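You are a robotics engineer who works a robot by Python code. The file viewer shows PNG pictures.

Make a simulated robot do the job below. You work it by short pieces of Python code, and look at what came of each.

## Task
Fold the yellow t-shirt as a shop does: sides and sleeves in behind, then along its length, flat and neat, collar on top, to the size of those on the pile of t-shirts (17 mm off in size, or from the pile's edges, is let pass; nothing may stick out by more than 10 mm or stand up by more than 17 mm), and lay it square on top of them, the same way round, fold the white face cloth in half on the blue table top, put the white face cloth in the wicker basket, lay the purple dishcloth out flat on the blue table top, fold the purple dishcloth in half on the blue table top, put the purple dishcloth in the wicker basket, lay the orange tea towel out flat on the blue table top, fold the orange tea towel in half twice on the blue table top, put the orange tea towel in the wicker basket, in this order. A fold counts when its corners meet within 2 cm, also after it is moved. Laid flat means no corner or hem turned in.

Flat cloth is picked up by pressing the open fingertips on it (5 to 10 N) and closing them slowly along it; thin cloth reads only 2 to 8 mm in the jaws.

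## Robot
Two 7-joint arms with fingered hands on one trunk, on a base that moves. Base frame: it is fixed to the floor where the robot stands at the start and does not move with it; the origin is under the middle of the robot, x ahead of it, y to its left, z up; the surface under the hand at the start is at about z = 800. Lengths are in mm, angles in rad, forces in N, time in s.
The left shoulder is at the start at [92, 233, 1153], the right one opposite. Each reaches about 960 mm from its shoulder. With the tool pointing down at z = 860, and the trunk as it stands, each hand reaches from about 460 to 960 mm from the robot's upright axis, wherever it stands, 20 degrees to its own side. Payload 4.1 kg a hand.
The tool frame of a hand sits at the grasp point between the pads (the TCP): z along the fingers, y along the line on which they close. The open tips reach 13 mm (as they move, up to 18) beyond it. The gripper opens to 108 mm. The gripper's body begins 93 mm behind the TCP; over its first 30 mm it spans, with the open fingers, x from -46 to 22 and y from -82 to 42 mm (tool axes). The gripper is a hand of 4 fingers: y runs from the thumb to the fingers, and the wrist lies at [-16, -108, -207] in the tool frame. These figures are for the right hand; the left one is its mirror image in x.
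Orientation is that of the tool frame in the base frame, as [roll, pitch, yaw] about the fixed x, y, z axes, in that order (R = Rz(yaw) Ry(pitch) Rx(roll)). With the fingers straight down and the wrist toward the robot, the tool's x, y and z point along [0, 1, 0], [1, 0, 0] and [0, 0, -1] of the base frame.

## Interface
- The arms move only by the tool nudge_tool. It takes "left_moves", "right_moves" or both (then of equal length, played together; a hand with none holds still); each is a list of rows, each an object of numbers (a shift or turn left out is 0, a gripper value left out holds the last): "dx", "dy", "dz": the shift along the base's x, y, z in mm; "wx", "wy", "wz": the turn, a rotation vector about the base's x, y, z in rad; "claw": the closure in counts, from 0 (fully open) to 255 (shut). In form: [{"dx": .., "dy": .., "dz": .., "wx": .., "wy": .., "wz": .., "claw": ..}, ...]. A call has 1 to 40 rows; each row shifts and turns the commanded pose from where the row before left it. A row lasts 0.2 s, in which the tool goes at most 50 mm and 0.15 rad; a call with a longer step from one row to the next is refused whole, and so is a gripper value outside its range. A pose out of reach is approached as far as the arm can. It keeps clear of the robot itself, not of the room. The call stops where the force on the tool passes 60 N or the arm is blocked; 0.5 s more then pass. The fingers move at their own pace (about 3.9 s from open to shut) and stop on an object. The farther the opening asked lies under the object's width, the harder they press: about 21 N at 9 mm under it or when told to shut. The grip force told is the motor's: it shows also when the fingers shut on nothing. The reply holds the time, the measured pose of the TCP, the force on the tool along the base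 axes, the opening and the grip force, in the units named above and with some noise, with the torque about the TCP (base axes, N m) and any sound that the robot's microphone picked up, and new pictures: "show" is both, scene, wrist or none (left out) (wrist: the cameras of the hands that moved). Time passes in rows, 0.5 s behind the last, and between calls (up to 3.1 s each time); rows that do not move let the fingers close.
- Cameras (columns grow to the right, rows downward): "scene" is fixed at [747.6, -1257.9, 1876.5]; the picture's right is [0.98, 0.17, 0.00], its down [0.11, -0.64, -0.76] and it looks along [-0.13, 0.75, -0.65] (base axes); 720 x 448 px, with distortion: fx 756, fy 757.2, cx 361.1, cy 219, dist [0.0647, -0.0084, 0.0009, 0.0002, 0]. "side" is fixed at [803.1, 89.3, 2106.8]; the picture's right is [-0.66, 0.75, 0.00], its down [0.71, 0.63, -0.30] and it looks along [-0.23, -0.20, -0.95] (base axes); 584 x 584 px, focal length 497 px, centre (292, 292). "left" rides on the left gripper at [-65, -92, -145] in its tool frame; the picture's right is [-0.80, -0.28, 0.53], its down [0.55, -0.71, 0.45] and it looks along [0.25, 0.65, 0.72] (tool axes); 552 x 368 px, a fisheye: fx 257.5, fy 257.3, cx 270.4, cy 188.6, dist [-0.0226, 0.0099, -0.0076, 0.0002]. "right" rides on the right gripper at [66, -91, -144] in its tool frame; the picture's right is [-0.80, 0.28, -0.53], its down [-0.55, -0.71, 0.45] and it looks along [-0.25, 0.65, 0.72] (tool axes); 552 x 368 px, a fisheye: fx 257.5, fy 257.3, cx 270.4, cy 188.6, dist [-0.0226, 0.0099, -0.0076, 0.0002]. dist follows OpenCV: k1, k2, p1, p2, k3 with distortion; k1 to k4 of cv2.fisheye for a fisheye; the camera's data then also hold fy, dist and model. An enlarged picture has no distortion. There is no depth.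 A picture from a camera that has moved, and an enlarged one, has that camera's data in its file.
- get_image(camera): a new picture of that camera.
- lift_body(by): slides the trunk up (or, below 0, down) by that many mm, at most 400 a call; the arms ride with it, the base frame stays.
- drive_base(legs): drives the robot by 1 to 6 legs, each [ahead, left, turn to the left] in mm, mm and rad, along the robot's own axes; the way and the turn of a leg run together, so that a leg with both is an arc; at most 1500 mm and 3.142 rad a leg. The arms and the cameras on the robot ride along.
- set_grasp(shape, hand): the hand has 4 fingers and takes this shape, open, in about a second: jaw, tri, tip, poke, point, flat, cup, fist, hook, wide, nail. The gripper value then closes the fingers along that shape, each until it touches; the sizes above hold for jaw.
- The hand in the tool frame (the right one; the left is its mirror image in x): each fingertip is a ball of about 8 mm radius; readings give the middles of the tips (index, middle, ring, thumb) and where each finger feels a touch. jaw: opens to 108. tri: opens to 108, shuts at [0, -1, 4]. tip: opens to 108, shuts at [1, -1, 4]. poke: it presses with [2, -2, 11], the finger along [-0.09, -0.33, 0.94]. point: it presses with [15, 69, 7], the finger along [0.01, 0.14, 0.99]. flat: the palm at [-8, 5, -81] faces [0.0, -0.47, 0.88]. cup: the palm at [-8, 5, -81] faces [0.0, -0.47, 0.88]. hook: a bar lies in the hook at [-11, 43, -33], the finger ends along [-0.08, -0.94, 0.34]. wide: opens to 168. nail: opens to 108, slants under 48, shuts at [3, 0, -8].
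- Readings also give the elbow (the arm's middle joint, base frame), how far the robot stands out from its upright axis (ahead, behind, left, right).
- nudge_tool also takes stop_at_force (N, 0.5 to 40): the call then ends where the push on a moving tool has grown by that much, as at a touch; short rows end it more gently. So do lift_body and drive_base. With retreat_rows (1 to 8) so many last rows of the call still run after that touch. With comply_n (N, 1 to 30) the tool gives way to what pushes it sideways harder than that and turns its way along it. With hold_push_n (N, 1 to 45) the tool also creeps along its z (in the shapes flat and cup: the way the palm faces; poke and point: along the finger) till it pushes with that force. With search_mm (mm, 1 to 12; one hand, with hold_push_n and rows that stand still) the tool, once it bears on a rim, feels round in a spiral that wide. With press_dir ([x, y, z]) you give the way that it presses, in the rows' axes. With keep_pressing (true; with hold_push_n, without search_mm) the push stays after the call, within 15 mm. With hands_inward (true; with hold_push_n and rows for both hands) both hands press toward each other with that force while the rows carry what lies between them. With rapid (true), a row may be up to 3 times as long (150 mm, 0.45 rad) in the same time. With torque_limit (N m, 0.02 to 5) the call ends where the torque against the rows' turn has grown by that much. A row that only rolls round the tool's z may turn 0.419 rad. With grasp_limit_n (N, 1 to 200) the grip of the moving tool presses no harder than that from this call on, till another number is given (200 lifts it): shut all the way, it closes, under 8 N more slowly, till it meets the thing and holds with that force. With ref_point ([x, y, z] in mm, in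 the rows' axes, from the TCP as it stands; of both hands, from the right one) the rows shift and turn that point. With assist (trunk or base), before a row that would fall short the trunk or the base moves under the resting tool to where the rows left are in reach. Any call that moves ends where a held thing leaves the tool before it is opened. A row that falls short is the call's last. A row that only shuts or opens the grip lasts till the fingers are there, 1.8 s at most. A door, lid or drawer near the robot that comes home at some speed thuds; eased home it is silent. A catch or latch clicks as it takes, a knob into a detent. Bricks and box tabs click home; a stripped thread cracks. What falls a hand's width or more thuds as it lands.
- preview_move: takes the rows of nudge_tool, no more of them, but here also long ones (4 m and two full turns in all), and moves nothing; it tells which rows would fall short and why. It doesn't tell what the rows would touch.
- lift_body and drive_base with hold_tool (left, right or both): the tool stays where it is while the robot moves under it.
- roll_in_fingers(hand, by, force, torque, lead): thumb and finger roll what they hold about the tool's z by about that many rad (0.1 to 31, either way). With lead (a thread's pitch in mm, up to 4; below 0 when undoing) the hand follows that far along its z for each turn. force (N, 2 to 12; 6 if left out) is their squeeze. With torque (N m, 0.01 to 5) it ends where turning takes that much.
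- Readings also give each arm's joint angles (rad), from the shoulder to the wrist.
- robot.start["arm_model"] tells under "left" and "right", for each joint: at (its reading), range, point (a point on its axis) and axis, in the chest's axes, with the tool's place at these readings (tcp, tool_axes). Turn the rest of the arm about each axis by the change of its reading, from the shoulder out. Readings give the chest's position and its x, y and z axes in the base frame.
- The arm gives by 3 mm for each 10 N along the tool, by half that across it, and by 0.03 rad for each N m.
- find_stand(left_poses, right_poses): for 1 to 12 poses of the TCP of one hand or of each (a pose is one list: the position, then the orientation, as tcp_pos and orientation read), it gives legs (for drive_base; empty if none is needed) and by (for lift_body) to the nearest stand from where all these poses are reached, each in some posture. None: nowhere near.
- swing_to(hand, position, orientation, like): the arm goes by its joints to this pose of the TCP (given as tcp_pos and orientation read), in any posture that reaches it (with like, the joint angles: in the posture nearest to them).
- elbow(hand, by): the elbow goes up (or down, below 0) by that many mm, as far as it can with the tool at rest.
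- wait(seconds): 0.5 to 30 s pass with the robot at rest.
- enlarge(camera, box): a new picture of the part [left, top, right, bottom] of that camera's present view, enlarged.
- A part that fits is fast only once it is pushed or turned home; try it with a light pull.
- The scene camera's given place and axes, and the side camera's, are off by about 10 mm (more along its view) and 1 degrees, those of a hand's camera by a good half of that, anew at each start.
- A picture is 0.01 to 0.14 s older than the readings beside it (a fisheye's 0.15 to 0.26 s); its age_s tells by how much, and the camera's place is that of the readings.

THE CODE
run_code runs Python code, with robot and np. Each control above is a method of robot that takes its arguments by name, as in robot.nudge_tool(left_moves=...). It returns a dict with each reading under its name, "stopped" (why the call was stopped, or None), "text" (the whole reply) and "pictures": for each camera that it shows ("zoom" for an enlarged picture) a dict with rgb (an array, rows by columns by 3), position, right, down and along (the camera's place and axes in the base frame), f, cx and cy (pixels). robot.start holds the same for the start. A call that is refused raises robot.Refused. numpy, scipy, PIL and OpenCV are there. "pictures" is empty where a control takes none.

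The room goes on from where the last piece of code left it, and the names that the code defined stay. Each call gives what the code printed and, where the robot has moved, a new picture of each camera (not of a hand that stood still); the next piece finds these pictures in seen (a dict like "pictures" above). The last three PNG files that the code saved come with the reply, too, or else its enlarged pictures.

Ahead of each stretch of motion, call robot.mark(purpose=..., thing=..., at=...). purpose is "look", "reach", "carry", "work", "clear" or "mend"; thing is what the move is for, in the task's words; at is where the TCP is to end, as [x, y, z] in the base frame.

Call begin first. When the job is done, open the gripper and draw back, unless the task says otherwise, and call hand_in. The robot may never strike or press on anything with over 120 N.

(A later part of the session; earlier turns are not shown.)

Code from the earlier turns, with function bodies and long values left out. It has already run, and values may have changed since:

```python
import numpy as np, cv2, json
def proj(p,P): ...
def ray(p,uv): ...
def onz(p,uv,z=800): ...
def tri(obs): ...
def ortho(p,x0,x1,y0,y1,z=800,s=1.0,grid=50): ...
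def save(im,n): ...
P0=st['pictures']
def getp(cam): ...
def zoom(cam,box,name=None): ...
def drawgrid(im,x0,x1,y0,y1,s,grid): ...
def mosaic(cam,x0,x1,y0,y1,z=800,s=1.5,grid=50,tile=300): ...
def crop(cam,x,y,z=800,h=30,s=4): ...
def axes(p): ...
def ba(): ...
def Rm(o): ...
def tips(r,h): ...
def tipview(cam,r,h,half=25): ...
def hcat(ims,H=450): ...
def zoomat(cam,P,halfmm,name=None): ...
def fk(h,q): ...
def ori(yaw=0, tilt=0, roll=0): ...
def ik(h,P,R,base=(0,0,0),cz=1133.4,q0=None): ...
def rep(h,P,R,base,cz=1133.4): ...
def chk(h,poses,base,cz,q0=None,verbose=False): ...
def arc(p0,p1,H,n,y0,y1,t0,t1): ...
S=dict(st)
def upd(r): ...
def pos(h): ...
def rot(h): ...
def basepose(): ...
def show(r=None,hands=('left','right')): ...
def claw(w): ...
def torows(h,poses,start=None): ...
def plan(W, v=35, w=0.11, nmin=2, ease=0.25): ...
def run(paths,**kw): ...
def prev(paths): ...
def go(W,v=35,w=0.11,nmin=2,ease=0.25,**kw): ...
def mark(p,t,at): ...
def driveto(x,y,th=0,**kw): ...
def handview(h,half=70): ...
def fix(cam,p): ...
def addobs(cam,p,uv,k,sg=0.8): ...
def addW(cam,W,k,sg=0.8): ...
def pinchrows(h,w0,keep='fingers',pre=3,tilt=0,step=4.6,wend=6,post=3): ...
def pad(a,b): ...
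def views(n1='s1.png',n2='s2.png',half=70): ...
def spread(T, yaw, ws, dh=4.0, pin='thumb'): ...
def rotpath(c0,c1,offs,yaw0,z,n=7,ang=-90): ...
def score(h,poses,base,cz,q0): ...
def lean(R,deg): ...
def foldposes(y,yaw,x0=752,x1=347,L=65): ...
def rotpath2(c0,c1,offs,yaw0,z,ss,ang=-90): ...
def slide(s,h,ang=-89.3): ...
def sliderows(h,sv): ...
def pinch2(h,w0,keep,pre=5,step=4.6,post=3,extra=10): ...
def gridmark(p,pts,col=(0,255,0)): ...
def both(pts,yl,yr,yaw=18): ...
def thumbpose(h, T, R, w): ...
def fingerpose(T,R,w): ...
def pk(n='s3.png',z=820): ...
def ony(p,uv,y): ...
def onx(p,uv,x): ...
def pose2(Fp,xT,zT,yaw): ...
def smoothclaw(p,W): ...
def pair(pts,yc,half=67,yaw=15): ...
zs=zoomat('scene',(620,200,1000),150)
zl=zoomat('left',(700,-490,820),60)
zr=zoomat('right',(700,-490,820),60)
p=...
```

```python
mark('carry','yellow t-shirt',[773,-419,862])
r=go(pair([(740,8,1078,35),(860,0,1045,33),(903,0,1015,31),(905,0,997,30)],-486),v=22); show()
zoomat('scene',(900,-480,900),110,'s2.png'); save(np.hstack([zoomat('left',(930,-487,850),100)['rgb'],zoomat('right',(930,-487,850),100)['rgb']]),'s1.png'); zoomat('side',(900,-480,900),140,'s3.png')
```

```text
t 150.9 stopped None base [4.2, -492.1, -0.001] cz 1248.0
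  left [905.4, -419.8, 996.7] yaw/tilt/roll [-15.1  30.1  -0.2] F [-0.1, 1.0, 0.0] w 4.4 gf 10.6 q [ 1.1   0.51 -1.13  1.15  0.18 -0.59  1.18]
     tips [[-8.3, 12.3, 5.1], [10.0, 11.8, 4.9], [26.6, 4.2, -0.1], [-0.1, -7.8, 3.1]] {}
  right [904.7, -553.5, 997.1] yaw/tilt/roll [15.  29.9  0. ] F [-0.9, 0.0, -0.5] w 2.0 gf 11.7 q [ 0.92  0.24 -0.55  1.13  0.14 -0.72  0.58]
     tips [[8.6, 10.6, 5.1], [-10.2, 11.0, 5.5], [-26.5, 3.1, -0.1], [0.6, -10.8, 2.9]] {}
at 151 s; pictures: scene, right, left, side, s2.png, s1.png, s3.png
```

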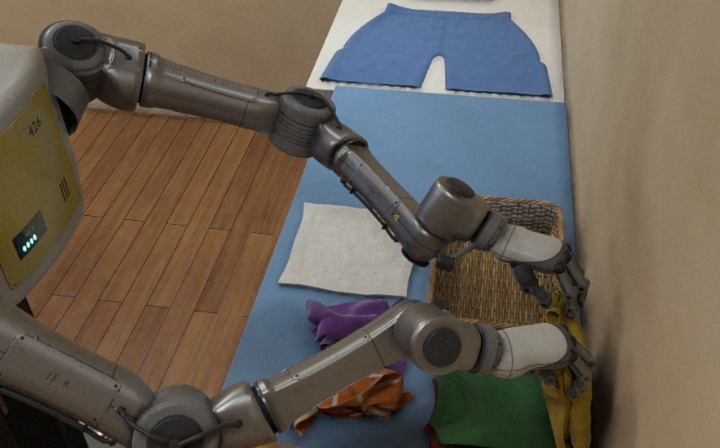

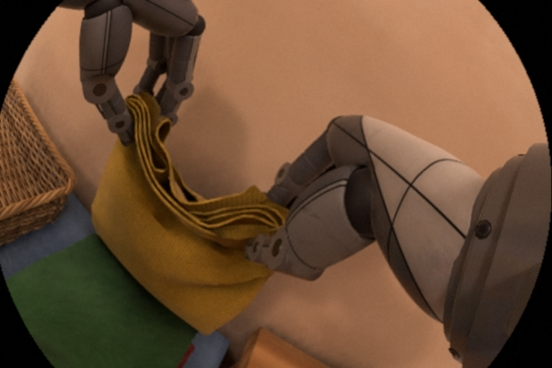

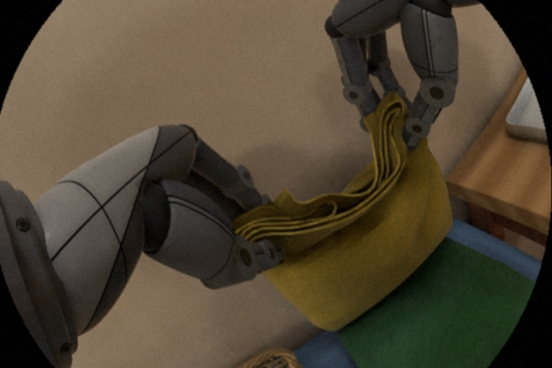

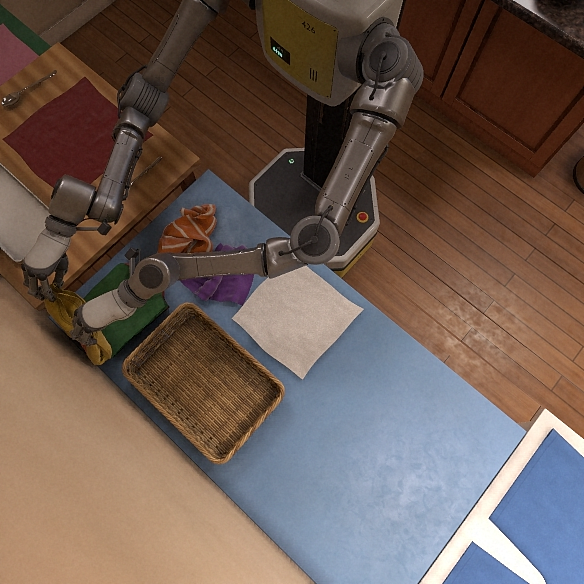

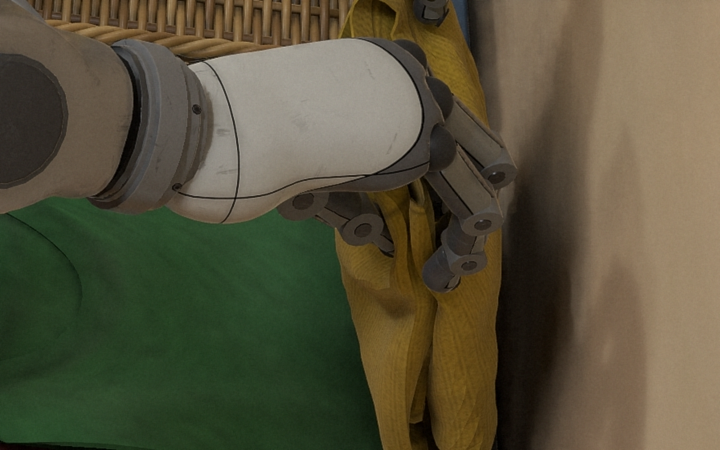

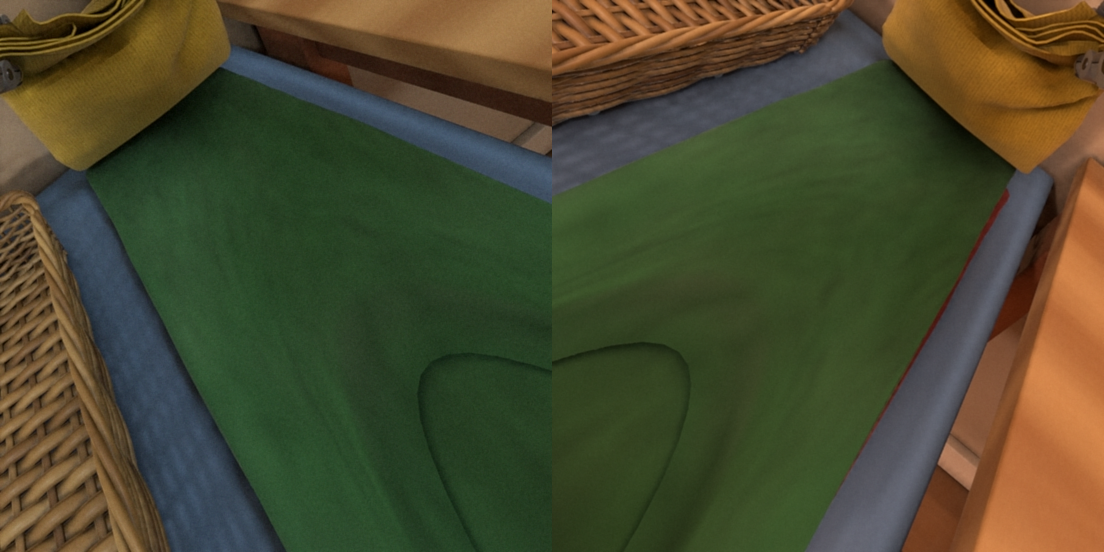

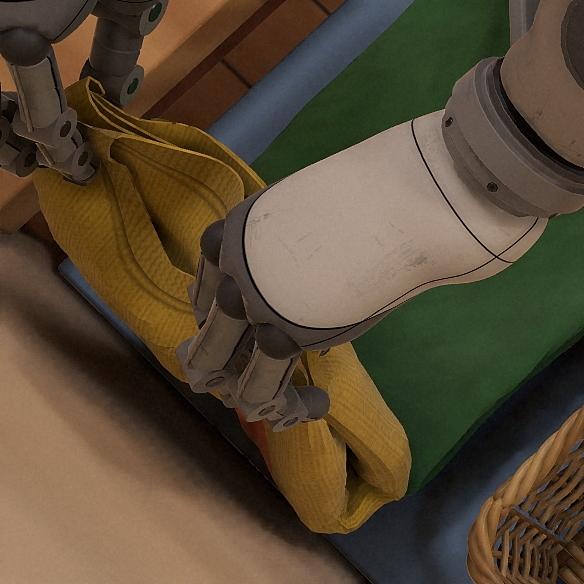

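```python
zl=zoomat('left',(930,-487,850),100); zr=zoomat('right',(930,-487,850),100); zd=zoomat('side',(900,-480,900),140)
print('L',tri([(zl,(80,171)),(zr,(335,53))]),tri([(zl,(80,171)),(zd,(403,497))]))
print('R',tri([(zl,(229,58)),(zr,(474,174))]))
```

```text
L (array([ 933.79567992, -397.12385209,  837.27012446]), [np.float64(0.2985815817276333), np.float64(0.29858158172777255)]) (array([ 934.82344944, -397.76148972,  837.52505172]), [np.float64(0.9657719120132476), np.float64(0.9657719120130211)])
R (array([ 930.07426614, -582.81492672,  833.69934618]), [np.float64(0.2863970393526467), np.float64(0.28639703935244887)])
at 151 s; pictures: 626_zoom.png, 628_zoom.png, 630_zoom.png
```

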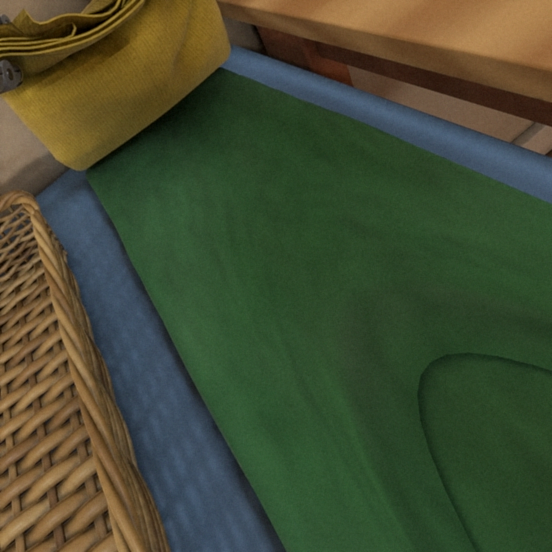

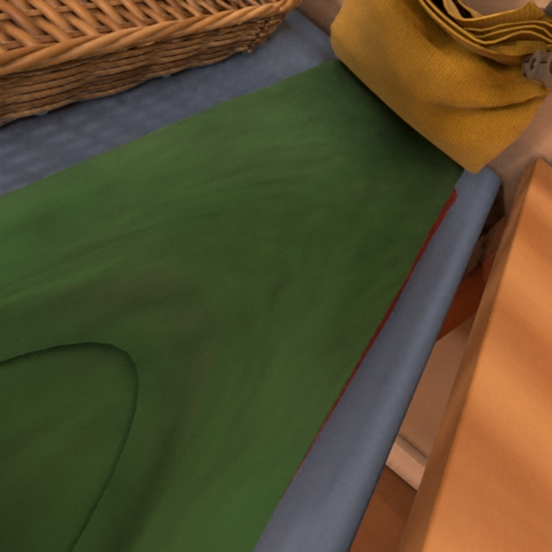

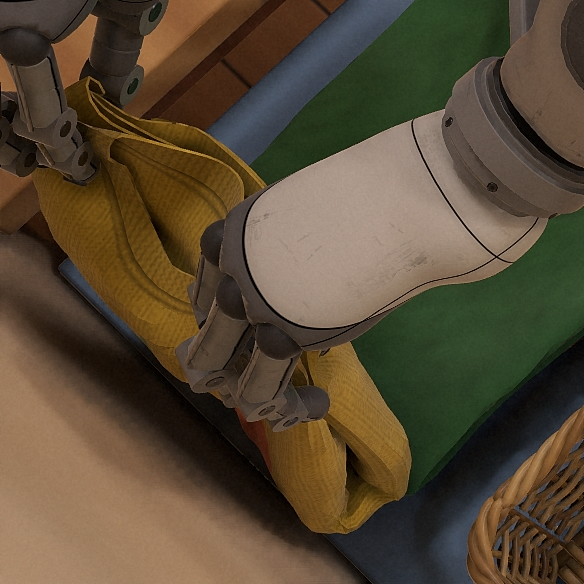

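```python
pts=[(904,3,991,30),(878,3,983,31),(838,2,960,33),(800,1,921,35),(779,0,885,36),(773,0,866,36)]
p=plan(pair(pts,-486),v=13); prev(p); r=run(p); show()
def pileview(z=855):
    save(np.hstack([mosaic('side',690,990,-620,-360,z=z,s=2.4,grid=20),mosaic('scene',690,990,-620,-360,z=z,s=2.4,grid=20)]),'s3.png')
pileview(); zoomat('scene',(830,-490,850),100,'s2.png'); save(np.hstack([zoomat('left',(780,-487,850),70)['rgb'],zoomat('right',(780,-487,850),70)['rgb']]),'s1.png')
```

```text
rows 21 every row is in reach
left fingertips at the last pose, as now bent (base frame): [[782.0, -431.0, 869.0], [787.0, -412.0, 869.0], [782.0, -393.0, 869.0], [768.0, -418.0, 859.0]]
right fingertips at the last pose, as now bent (base frame): [[782.0, -542.0, 868.0], [787.0, -560.0, 868.0], [782.0, -578.0, 868.0], [767.0, -554.0, 857.0]]
t 155.6 stopped None base [4.3, -492.2, -0.001] cz 1248.0
  left [772.2, -418.8, 866.1] yaw/tilt/roll [-15.   35.8   0.5] F [0.1, 0.6, 1.3] w 4.1 gf 10.8 q [ 0.65  0.49 -0.99  1.41 -0.47 -0.63  1.43]
     tips [[-8.3, 12.3, 5.1], [10.0, 11.8, 4.9], [26.6, 4.2, -0.1], [-0.1, -7.8, 3.1]] {}
  right [773.1, -553.6, 867.7] yaw/tilt/roll [14.8 36.3 -0.1] F [0.8, -0.3, 1.4] w 2.0 gf 11.1 q [ 0.46  0.2  -0.56  1.42 -0.34 -0.55  0.79]
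     tips [[8.6, 10.6, 5.1], [-10.2, 11.0, 5.5], [-26.5, 3.1, -0.1], [0.6, -10.8, 2.9]] {}
at 156 s; pictures: scene, right, left, side, s3.png, s2.png, s1.png
```

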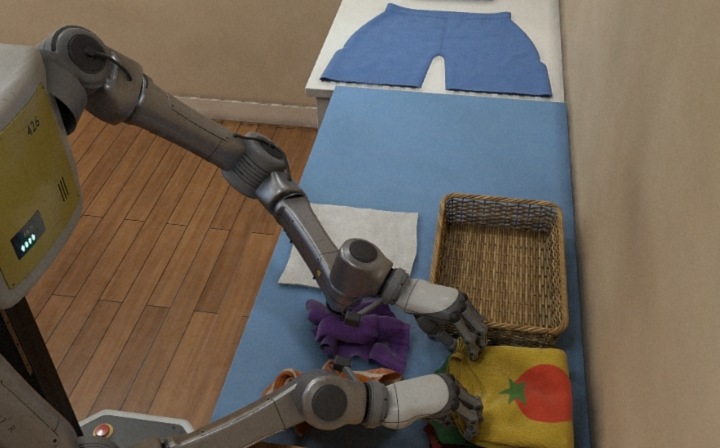

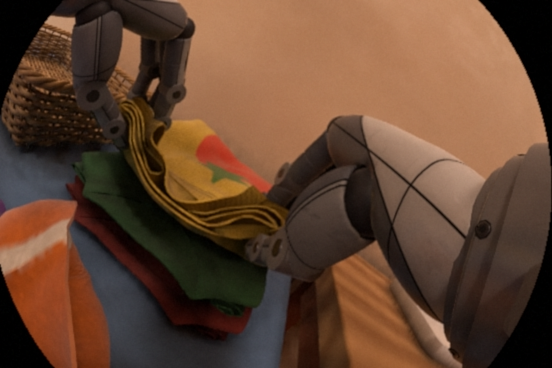

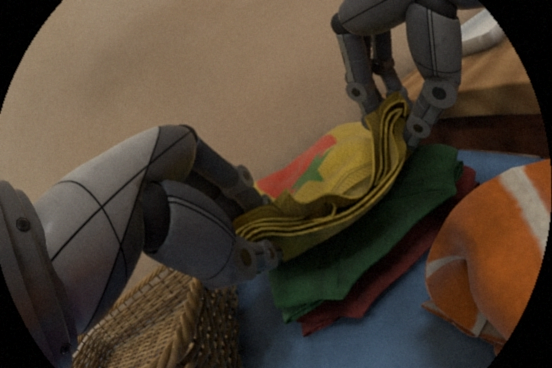

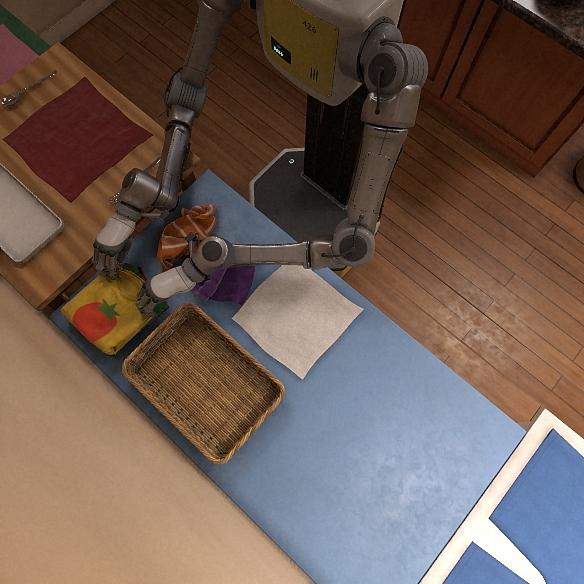

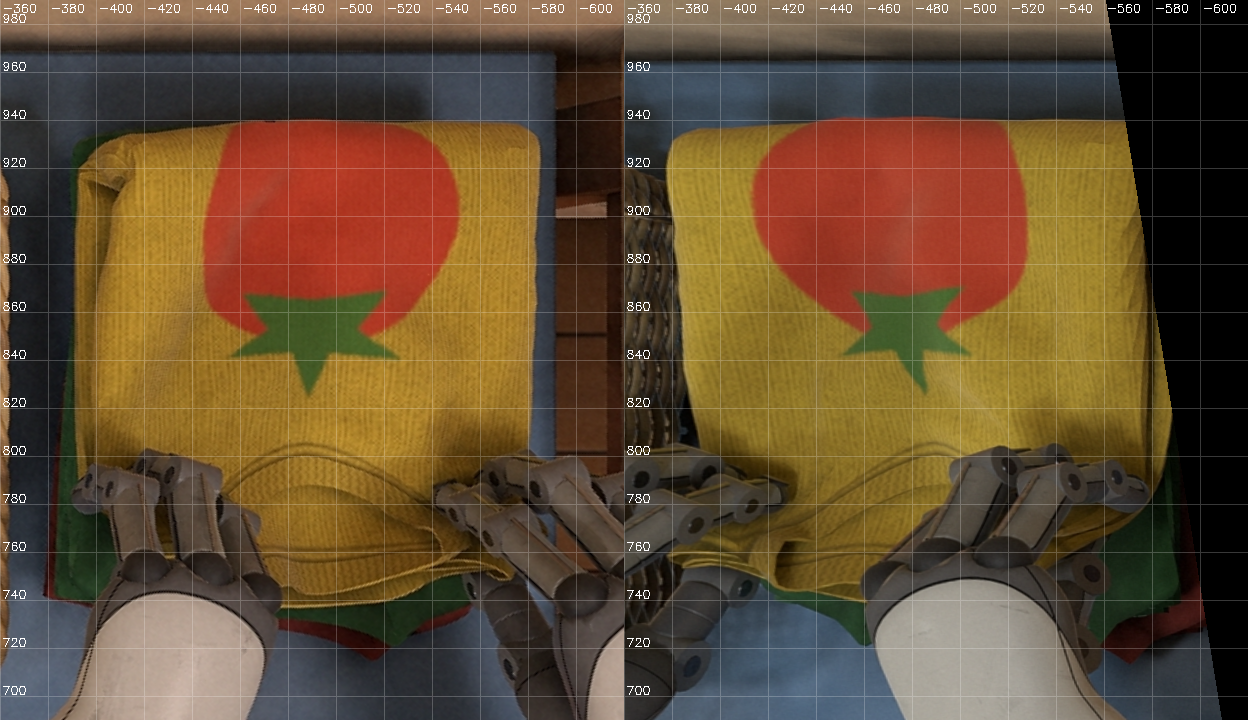

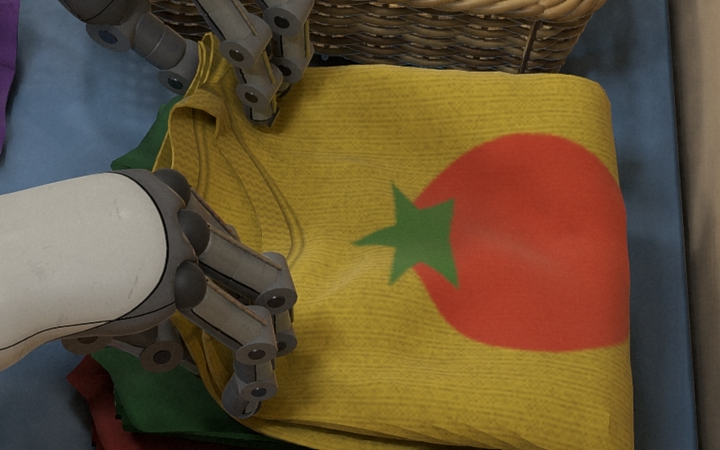

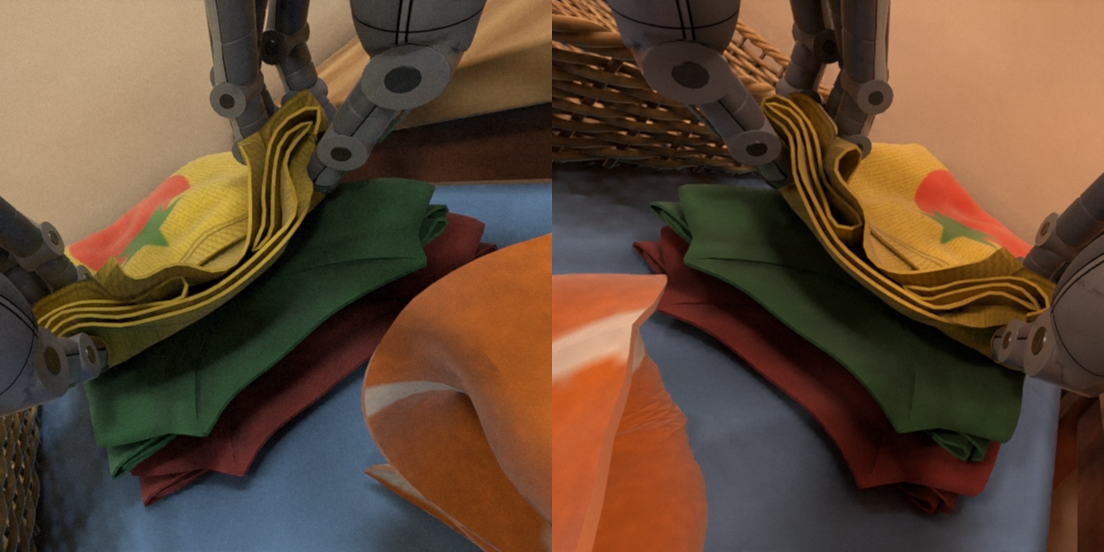

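```python
r=go(pair([(771,0,857,38)],-486),v=4)
mark('clear','yellow t-shirt',[720,-419,885])
W={}
for h,s in(('left',-1),('right',1)):
    T=tips(S,h)[3]
    W[h]=[thumbpose(h,T+[-2,0,-1],ori(15*s,39),14),thumbpose(h,T+[-10,0,-2],ori(15*s,40),28),thumbpose(h,T+[-34,0,-1],ori(15*s,40),44),thumbpose(h,T+[-62,0,8],ori(15*s,36),52)]
r=go(W,v=6); show(); print(tips(S,'left').round(),tips(S,'right').round())
pileview(); zoomat('scene',(830,-490,850),100,'s2.png'); save(np.hstack([zoomat('left',(780,-487,850),70)['rgb'],zoomat('right',(780,-487,850),70)['rgb']]),'s1.png')
```

```text
STOP stopped in row 3 (right hand): the arm was blocked (forearm on something outside); the commanded pose is now the measured one
STOP stopped in row 4 (right hand): the arm was blocked (forearm on something outside); the commanded pose is now the measured one
t 162.0 stopped stopped in row 4 (right hand): the arm was blocked (forearm on something outside); the commanded pose is now the measured one base [3.9, -492.0, -0.001] cz 1247.6
  left [773.6, -420.5, 867.4] yaw/tilt/roll [-15.2  38.8   0.3] F [0.2, 1.1, 0.2] w 30.3 gf 0.1 q [ 0.61  0.46 -0.94  1.36 -0.59 -0.57  1.48]
     tips [[-8.6, 24.9, 3.9], [10.3, 24.6, 4.6], [27.0, 26.3, 0.6], [1.5, -26.3, 3.7]] {}
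  right [778.7, -555.9, 882.5] yaw/tilt/roll [15.2 39.7 -0. ] F [0.5, -1.8, -1.4] w 30.3 gf 0.0 q [ 0.46  0.18 -0.52  1.4  -0.39 -0.49  0.8 ]
     tips [[9.1, 23.9, 4.5], [-10.3, 24.6, 3.8], [-28.2, 25.3, 0.3], [-2.1, -25.1, 2.9]] {}
[[ 792. -435.  880.]
 [ 798. -416.  879.]
 [ 801. -400.  884.]
 [ 756. -414.  848.]] [[ 797. -542.  894.]
 [ 802. -560.  895.]
 [ 805. -578.  898.]
 [ 762. -563.  864.]]
at 162 s; hardest press of base, trunk or arm so far: 65 N; pictures: scene, right, left, side, s3.png, s2.png, s1.png
```

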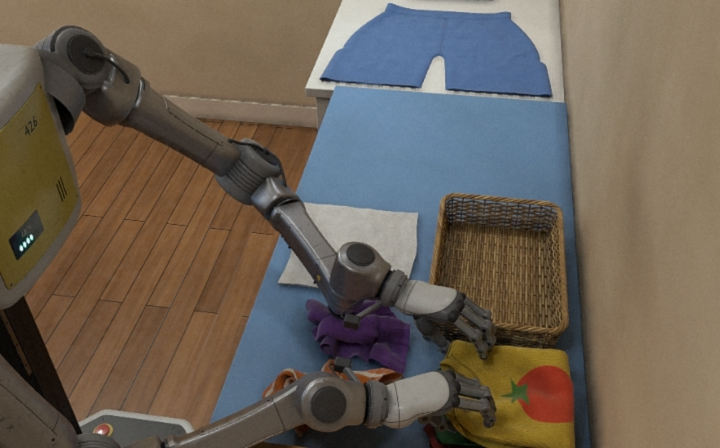

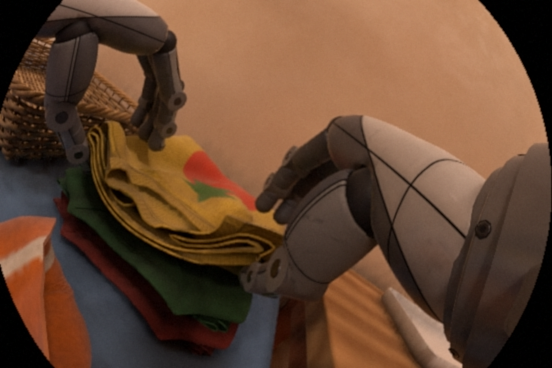

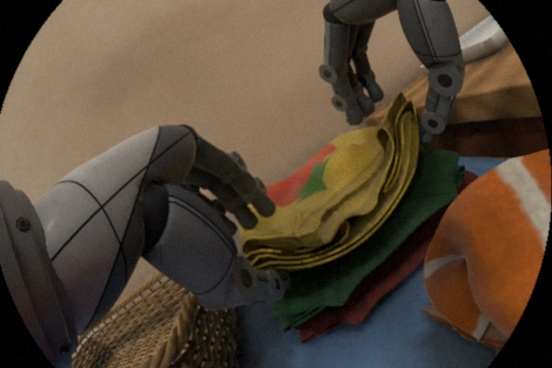

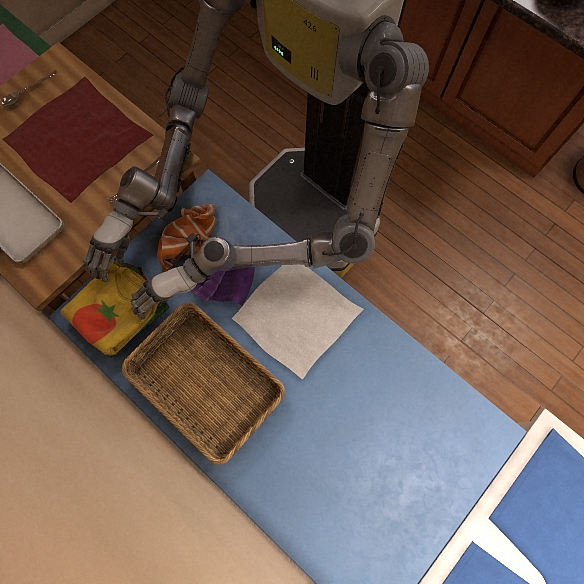

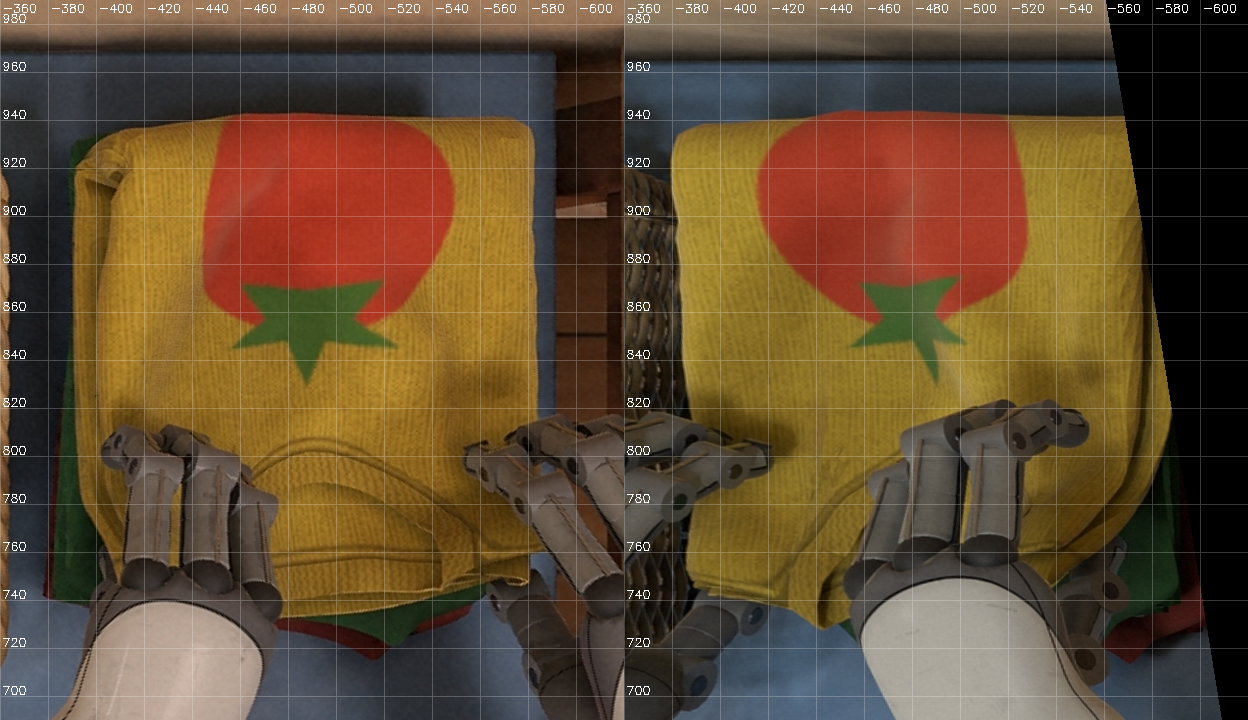

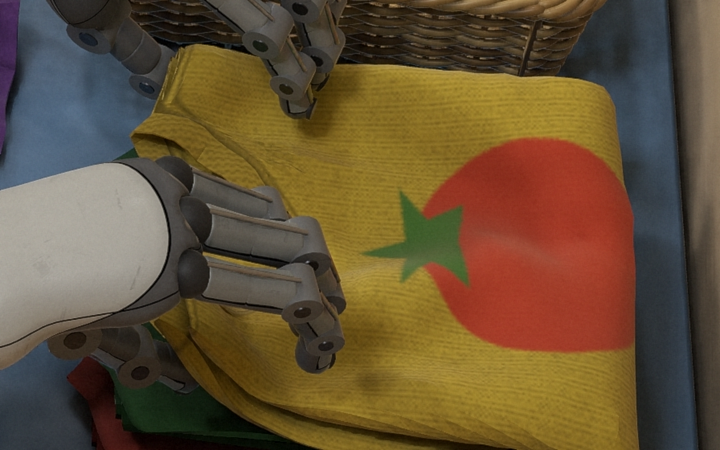

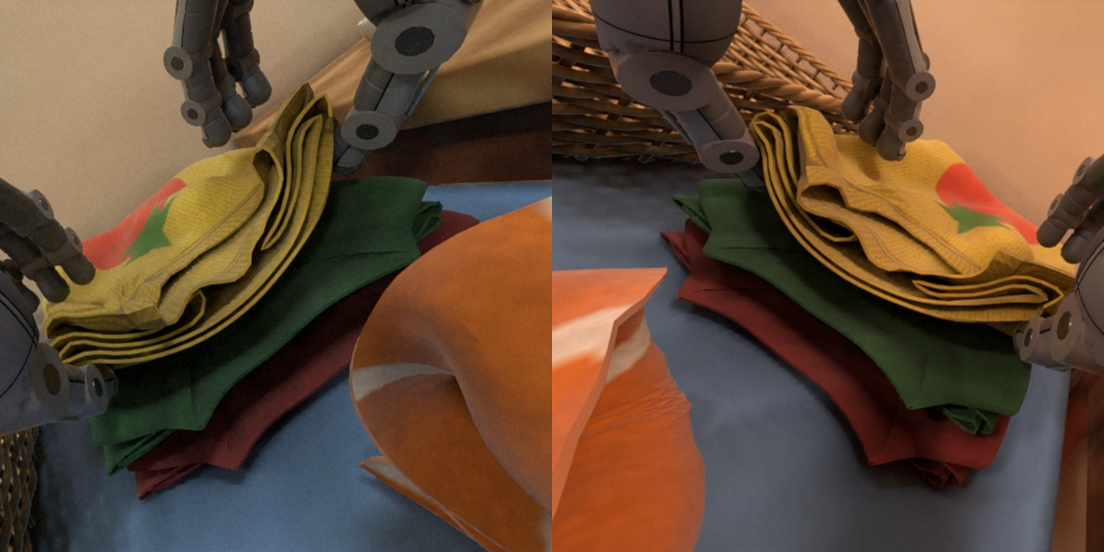

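```python
class Stopped(Exception): pass
_run=run
def run(paths,ok=False,**kw):
    r=_run(paths,**kw)
    if r['stopped'] and not ok: show(); raise Stopped(r['stopped'])
    return r
ps=fix('side',P0['side']); pc=fix('scene',P0['scene'])
print('wood corner',tri([(ps,(200,159)),(pc,(198,433))]))
for h in('left','right'):
    _,_,pts,_=fk(h,S[h+'_joint angles']); print(h,S[h+'_elbow'],(pts[3:]+S['chest position']).round())
zoom('side',[0,40,230,270],'s1.png'); save(cv2.resize(P0['side']['rgb'][40:270,0:230],(584,584),interpolation=cv2.INTER_CUBIC),'s2.png')
```

```text
wood corner (array([ 375.14391906, -632.25896501,  854.7817877 ]), [np.float64(1.3291242419879525), np.float64(1.329124241988046)])
left [320.0, -127.0, 974.0] [[ 319. -126.  975.]
 [ 403. -186.  936.]
 [ 569. -348.  964.]
 [ 620. -362.  951.]]
right [273.1, -766.1, 919.0] [[ 272. -765.  921.]
 [ 368. -713.  904.]
 [ 573. -626.  976.]
 [ 624. -612.  963.]]
at 162 s; hardest press of base, trunk or arm so far: 65 N; pictures: s1.png, s2.png
```

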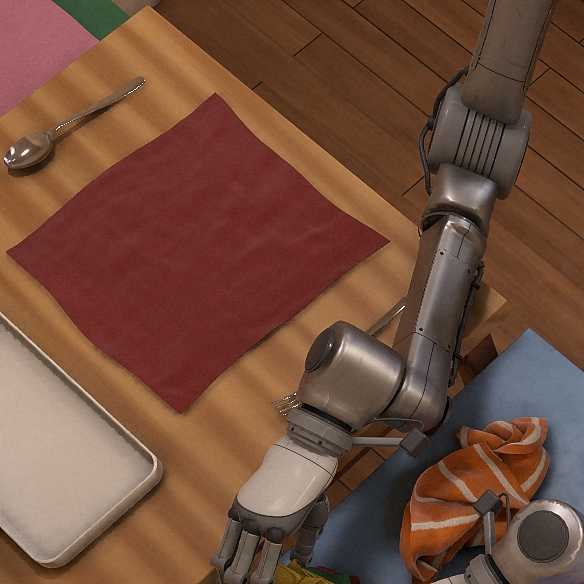

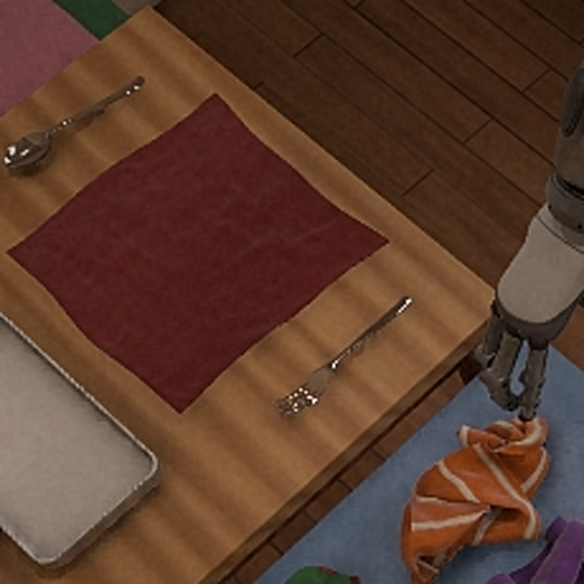

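```python
mark('mend','yellow t-shirt',pos('right'))
r=upd(robot.elbow(hand='right',by=130)); print(r['stopped'],S['right_elbow']); show()
mark('clear','yellow t-shirt',[730,-419,890])
W={}
for h,s,dz in(('left',-1,0),('right',1,-10)):
    T=tips(S,h)[3]
    W[h]=[thumbpose(h,T+[-22,0,dz*0.7],ori(15*s,35),40),thumbpose(h,T+[-48,0,6+dz],ori(15*s,28),46),thumbpose(h,T+[-56,0,36+dz],ori(15*s,18),46)]
p=plan(W,v=7); prev(p); r=run(p); show(); print(S['right_elbow'],S['left_elbow'])
pileview(); zoomat('scene',(830,-490,850),100,'s2.png'); save(np.hstack([zoomat('left',(780,-487,850),70)['rgb'],zoomat('right',(780,-487,850),70)['rgb']]),'s1.png')
```

```text
None [371.0, -883.0, 1049.0]
t 163.9 stopped None base [4.2, -492.1, -0.001] cz 1249.2
  left [775.2, -419.9, 867.1] yaw/tilt/roll [-15.2  38.7   0.2] F [-0.3, 0.8, 0.4] w 40.5 gf 0.1 q [ 0.61  0.46 -0.93  1.37 -0.59 -0.57  1.48]
     tips [[-9.1, 29.4, 3.9], [10.4, 29.9, 5.0], [28.1, 30.0, -0.2], [2.2, -28.9, 4.2]] {}
  right [779.5, -555.3, 879.7] yaw/tilt/roll [15.  39.6  0.1] F [0.4, -2.3, -1.3] w 41.5 gf 0.1 q [ 0.84  0.61 -1.31  1.38 -0.61 -0.69  1.89]
     tips [[8.7, 28.4, 3.7], [-9.7, 29.1, 3.6], [-28.4, 30.3, -0.4], [-1.7, -30.5, 2.7]] {}
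rows 14 every row is in reach
left fingertips at the last pose, as now bent (base frame): [[755.0, -437.0, 899.0], [760.0, -418.0, 898.0], [763.0, -401.0, 903.0], [703.0, -411.0, 881.0]]
right fingertips at the last pose, as now bent (base frame): [[757.0, -539.0, 902.0], [762.0, -557.0, 902.0], [766.0, -575.0, 906.0], [705.0, -564.0, 884.0]]
t 167.8 stopped None base [4.2, -492.1, -0.001] cz 1249.6
  left [728.1, -419.6, 894.0] yaw/tilt/roll [-14.9  17.8  -0. ] F [-0.3, 0.5, 0.2] w 43.5 gf 0.0 q [ 0.82  0.63 -1.12  1.71  0.13 -0.98  1.2 ]
     tips [[-8.2, 30.9, 3.5], [10.3, 30.6, 4.7], [26.9, 31.2, 0.3], [3.2, -30.3, 2.8]] {}
  right [731.6, -555.3, 896.8] yaw/tilt/roll [15.2 17.8  0.1] F [0.4, -0.7, -0.8] w 43.9 gf 0.0 q [ 1.07  0.74 -1.5   1.7   0.13 -0.89  1.56]
     tips [[9.1, 29.8, 3.6], [-9.9, 30.5, 4.1], [-28.4, 30.3, 0.3], [-3.0, -30.6, 3.4]] {}
[409.0, -903.0, 1139.0] [368.0, -87.0, 1051.0]
at 168 s; hardest press of base, trunk or arm so far: 65 N; pictures: scene, right, left, side, s3.png, s2.png, s1.png
```

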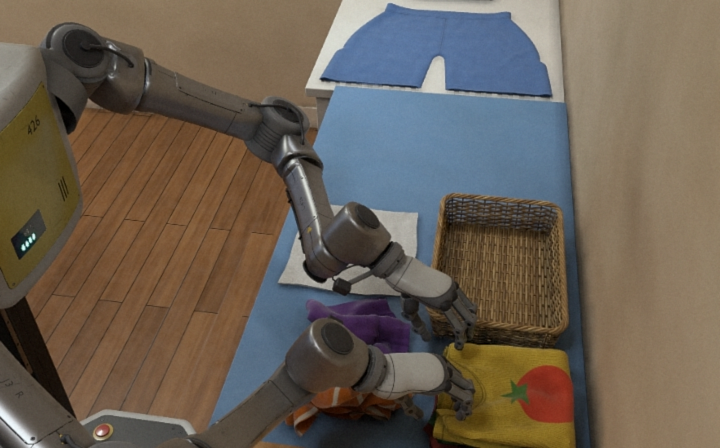

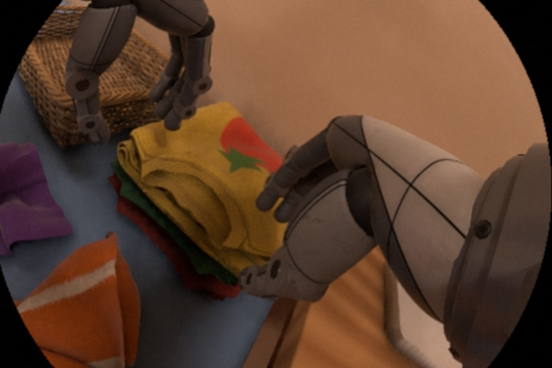

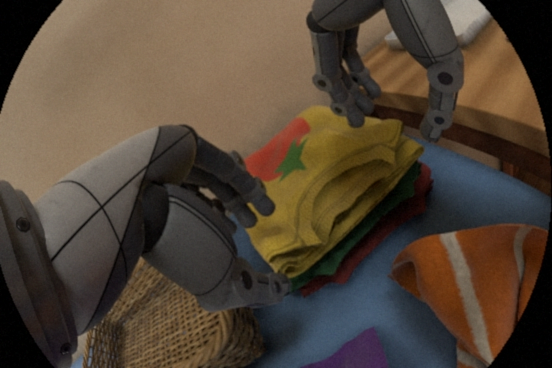

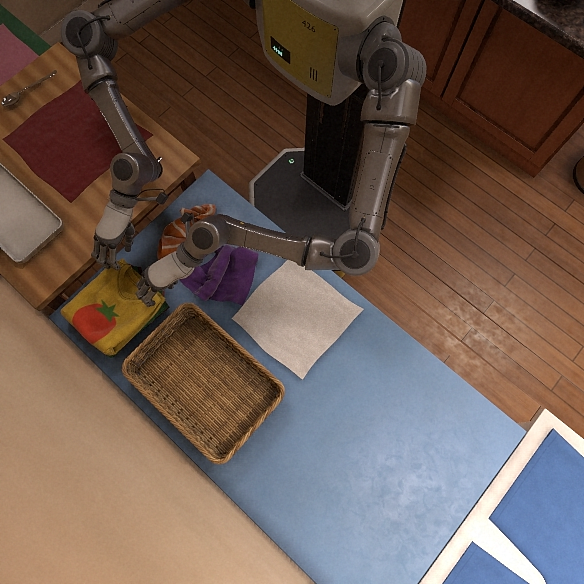

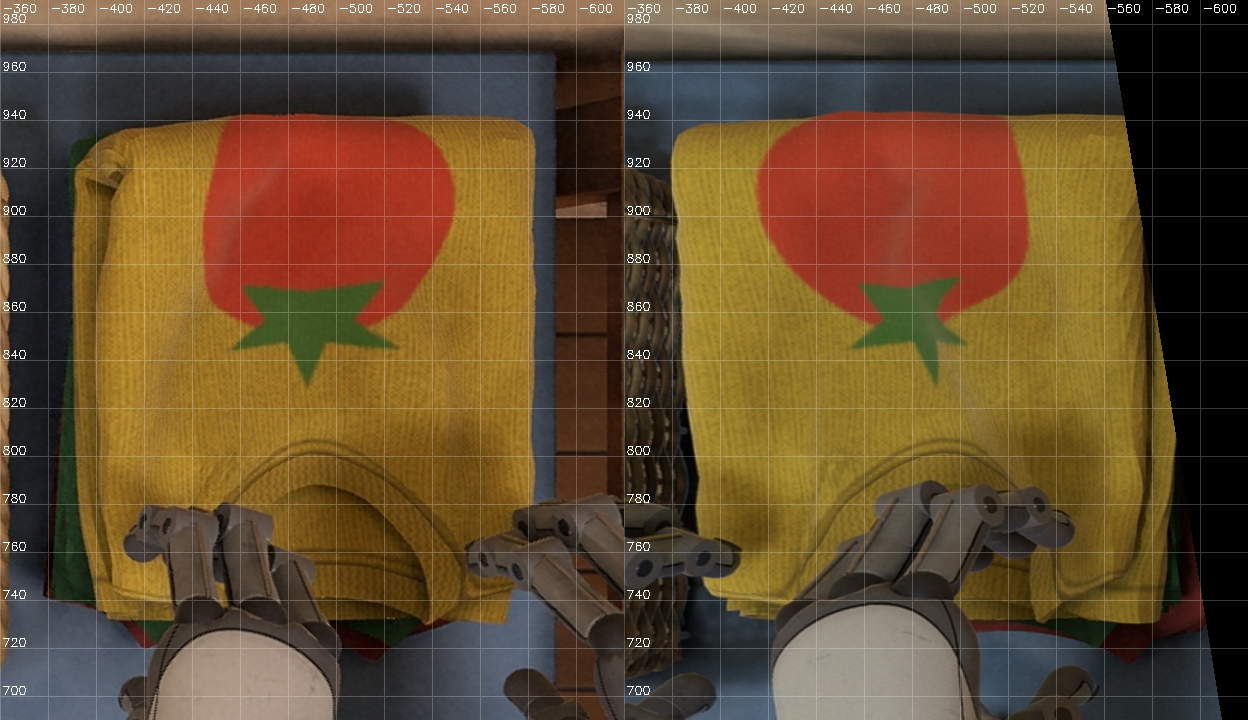

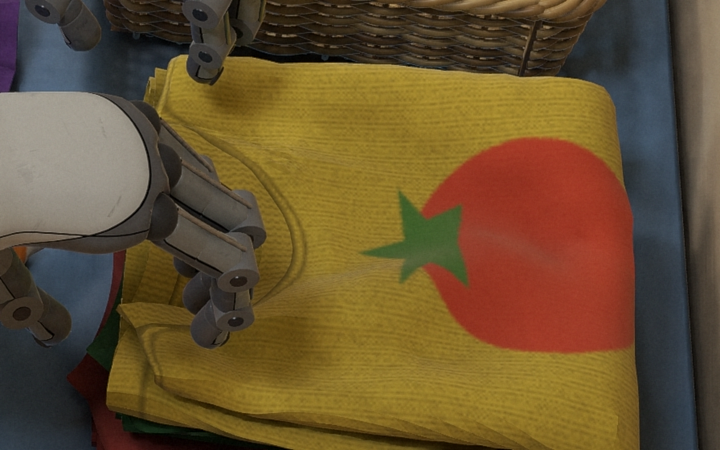

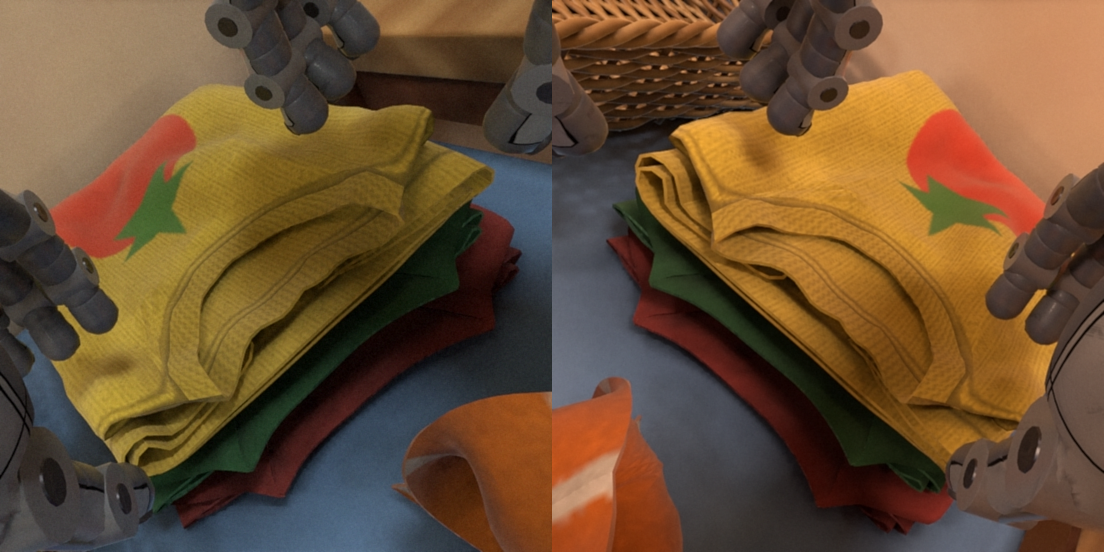

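```python
zl=zoomat('left',(780,-487,850),70); zr=zoomat('right',(780,-487,850),70); zs=zoomat('scene',(830,-490,850),100)
print('hem R',tri([(zl,(494,175)),(zs,(107,405))]))
print('hem L',tri([(zr,(85,160)),(zs,(153,72))]))
print('shoulder R',tri([(zl,(430,110)),(zs,(160,385))]))
print('shoulder L',tri([(zr,(122,135)),(zs,(172,60))]))
print('tip R',tri([(zl,(402,220)),(zr,(357,401))]),'tip L',tri([(zl,(226,400)),(zr,(166,242))]))
print('star',tri([(zl,(128,258)),(zr,(376,234))]))
```

```text
hem R (array([ 731.26896371, -573.76613974,  844.28706042]), [np.float64(0.19063305784708254), np.float64(0.19063305784739132)])
hem L (array([ 735.03658773, -404.19863467,  854.67398281]), [np.float64(0.6696766130716257), np.float64(0.6696766130715633)])
shoulder R (array([ 752.22691081, -576.8466197 ,  868.61881066]), [np.float64(0.8873800257857872), np.float64(0.887380025785647)])
shoulder L (array([ 742.957375  , -407.87594423,  868.48651156]), [np.float64(0.5047865378853895), np.float64(0.5047865378852407)])
tip R (array([ 734.23794452, -536.93380458,  855.98705737]), [np.float64(0.5005672802795517), np.float64(0.5005672802796863)]) tip L (array([ 730.74077789, -446.72015722,  853.26903388]), [np.float64(1.8922314225489394), np.float64(1.8922314225488974)])
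star (array([ 961.89915898, -462.40721047,  780.9466818 ]), [np.float64(9.428703069122454), np.float64(9.428703069122161)])
at 168 s; hardest press of base, trunk or arm so far: 65 N; pictures: 673_zoom.png, 675_zoom.png, 677_zoom.png
```

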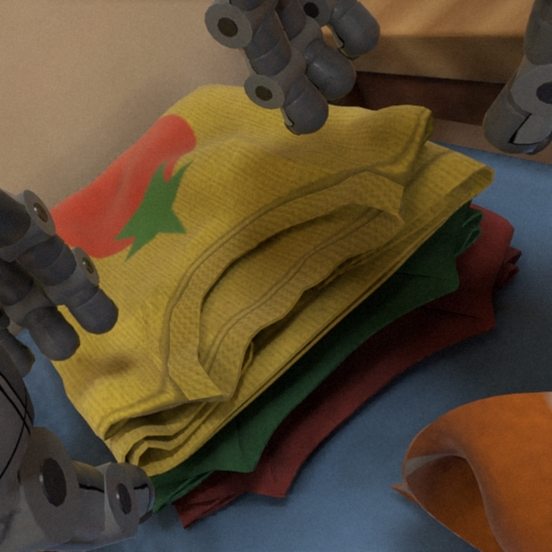

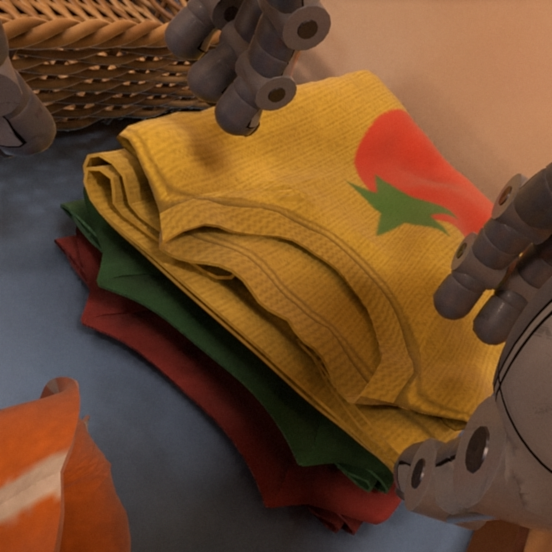

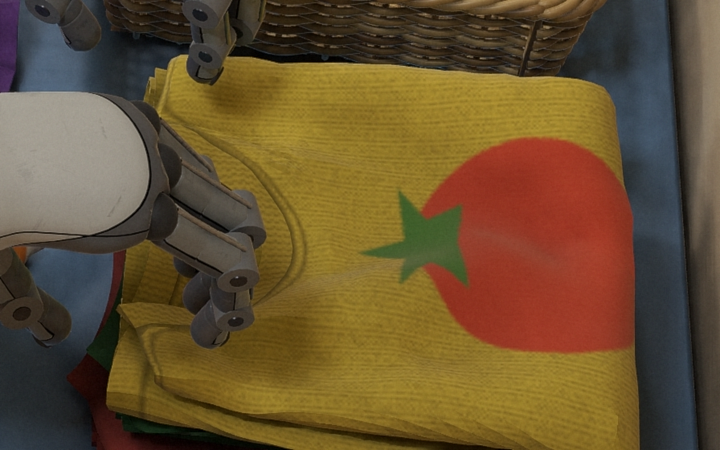

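```python
mark('work','yellow t-shirt',[755,-415,853])
W={'left':[pose2((796,-422,880),716,868,-10),pose2((797,-422,864),722,850,-10),pose2((797,-422,854),725,844,-10)],
   'right':[pose2((798,-554,880),712,866,10),pose2((800,-554,864),718,847,10),pose2((800,-554,854),722,841,10)]}
p=plan(W,v=7); prev(p); r=run(p); show(); print(tips(S,'left').round(),tips(S,'right').round())
W={'left':[pose2((797-9*f,-422,854),725,844,-10) for f in(.15,.4,.7,.9,1,1)],'right':[pose2((800-18*f,-554,854),722,841,10) for f in(.15,.4,.7,.9,1,1)]}
r=run(W); show(); print(tips(S,'left').round(),tips(S,'right').round())
pileview(); zoomat('scene',(830,-490,850),100,'s2.png'); save(np.hstack([zoomat('left',(780,-487,850),70)['rgb'],zoomat('right',(780,-487,850),70)['rgb']]),'s1.png')
```

```text
rows 12 every row is in reach
left fingertips at the last pose, as now bent (base frame): [[790.0, -430.0, 853.0], [793.0, -412.0, 852.0], [796.0, -395.0, 857.0], [732.0, -408.0, 846.0]]
right fingertips at the last pose, as now bent (base frame): [[788.0, -547.0, 852.0], [792.0, -565.0, 852.0], [795.0, -583.0, 856.0], [731.0, -569.0, 843.0]]
t 170.7 stopped None base [4.2, -492.1, -0.001] cz 1248.2
  left [760.8, -415.4, 853.2] yaw/tilt/roll [-10.    7.9  -0.3] F [-0.2, 0.0, 2.1] w 47.9 gf 1.4 q [ 0.91  0.54 -1.15  1.48  0.35 -1.    1.14]
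     tips [[-8.2, 30.9, 3.5], [10.0, 32.5, 4.1], [27.1, 27.0, 1.0], [3.2, -30.3, 2.8]] {}
  right [760.0, -561.4, 851.3] yaw/tilt/roll [10.2  9.7 -0.4] F [0.1, -0.3, 0.4] w 64.9 gf 0.2 q [ 1.12  0.64 -1.54  1.51  0.35 -0.87  1.5 ]
     tips [[8.8, 39.8, 3.7], [-9.9, 40.5, 4.3], [-28.3, 39.1, 0.2], [-4.8, -38.6, 2.9]] {}
[[ 790. -429.  854.]
 [ 795. -411.  854.]
 [ 792. -393.  856.]
 [ 732. -407.  846.]] [[ 798. -546.  854.]
 [ 802. -564.  854.]
 [ 803. -582.  858.]
 [ 724. -573.  842.]]
t 172.4 stopped None base [4.2, -492.1, -0.001] cz 1248.2
  left [755.9, -416.9, 852.6] yaw/tilt/roll [-10.    8.8   0.1] F [1.1, 0.7, 2.1] w 49.6 gf 0.0 q [ 0.89  0.55 -1.15  1.51  0.31 -1.01  1.16]
     tips [[-8.8, 31.8, 3.6], [10.0, 32.5, 4.1], [27.4, 32.2, -0.7], [2.8, -33.2, 3.3]] {}
  right [751.2, -558.6, 850.9] yaw/tilt/roll [ 9.6 11.4  0.1] F [0.4, -2.4, 1.2] w 36.0 gf 1.7 q [ 1.09  0.65 -1.52  1.54  0.28 -0.9   1.54]
     tips [[7.9, 23.8, 3.6], [-10.6, 28.0, 4.2], [-28.3, 22.2, 0.8], [-0.6, -20.9, 2.1]] {}
[[ 786. -431.  854.]
 [ 790. -413.  854.]
 [ 792. -395.  858.]
 [ 725. -409.  844.]] [[ 774. -547.  852.]
 [ 781. -564.  852.]
 [ 778. -583.  854.]
 [ 732. -563.  845.]]
at 173 s; hardest press of base, trunk or arm so far: 65 N; pictures: scene, right, left, side, s3.png, s2.png, s1.png
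```

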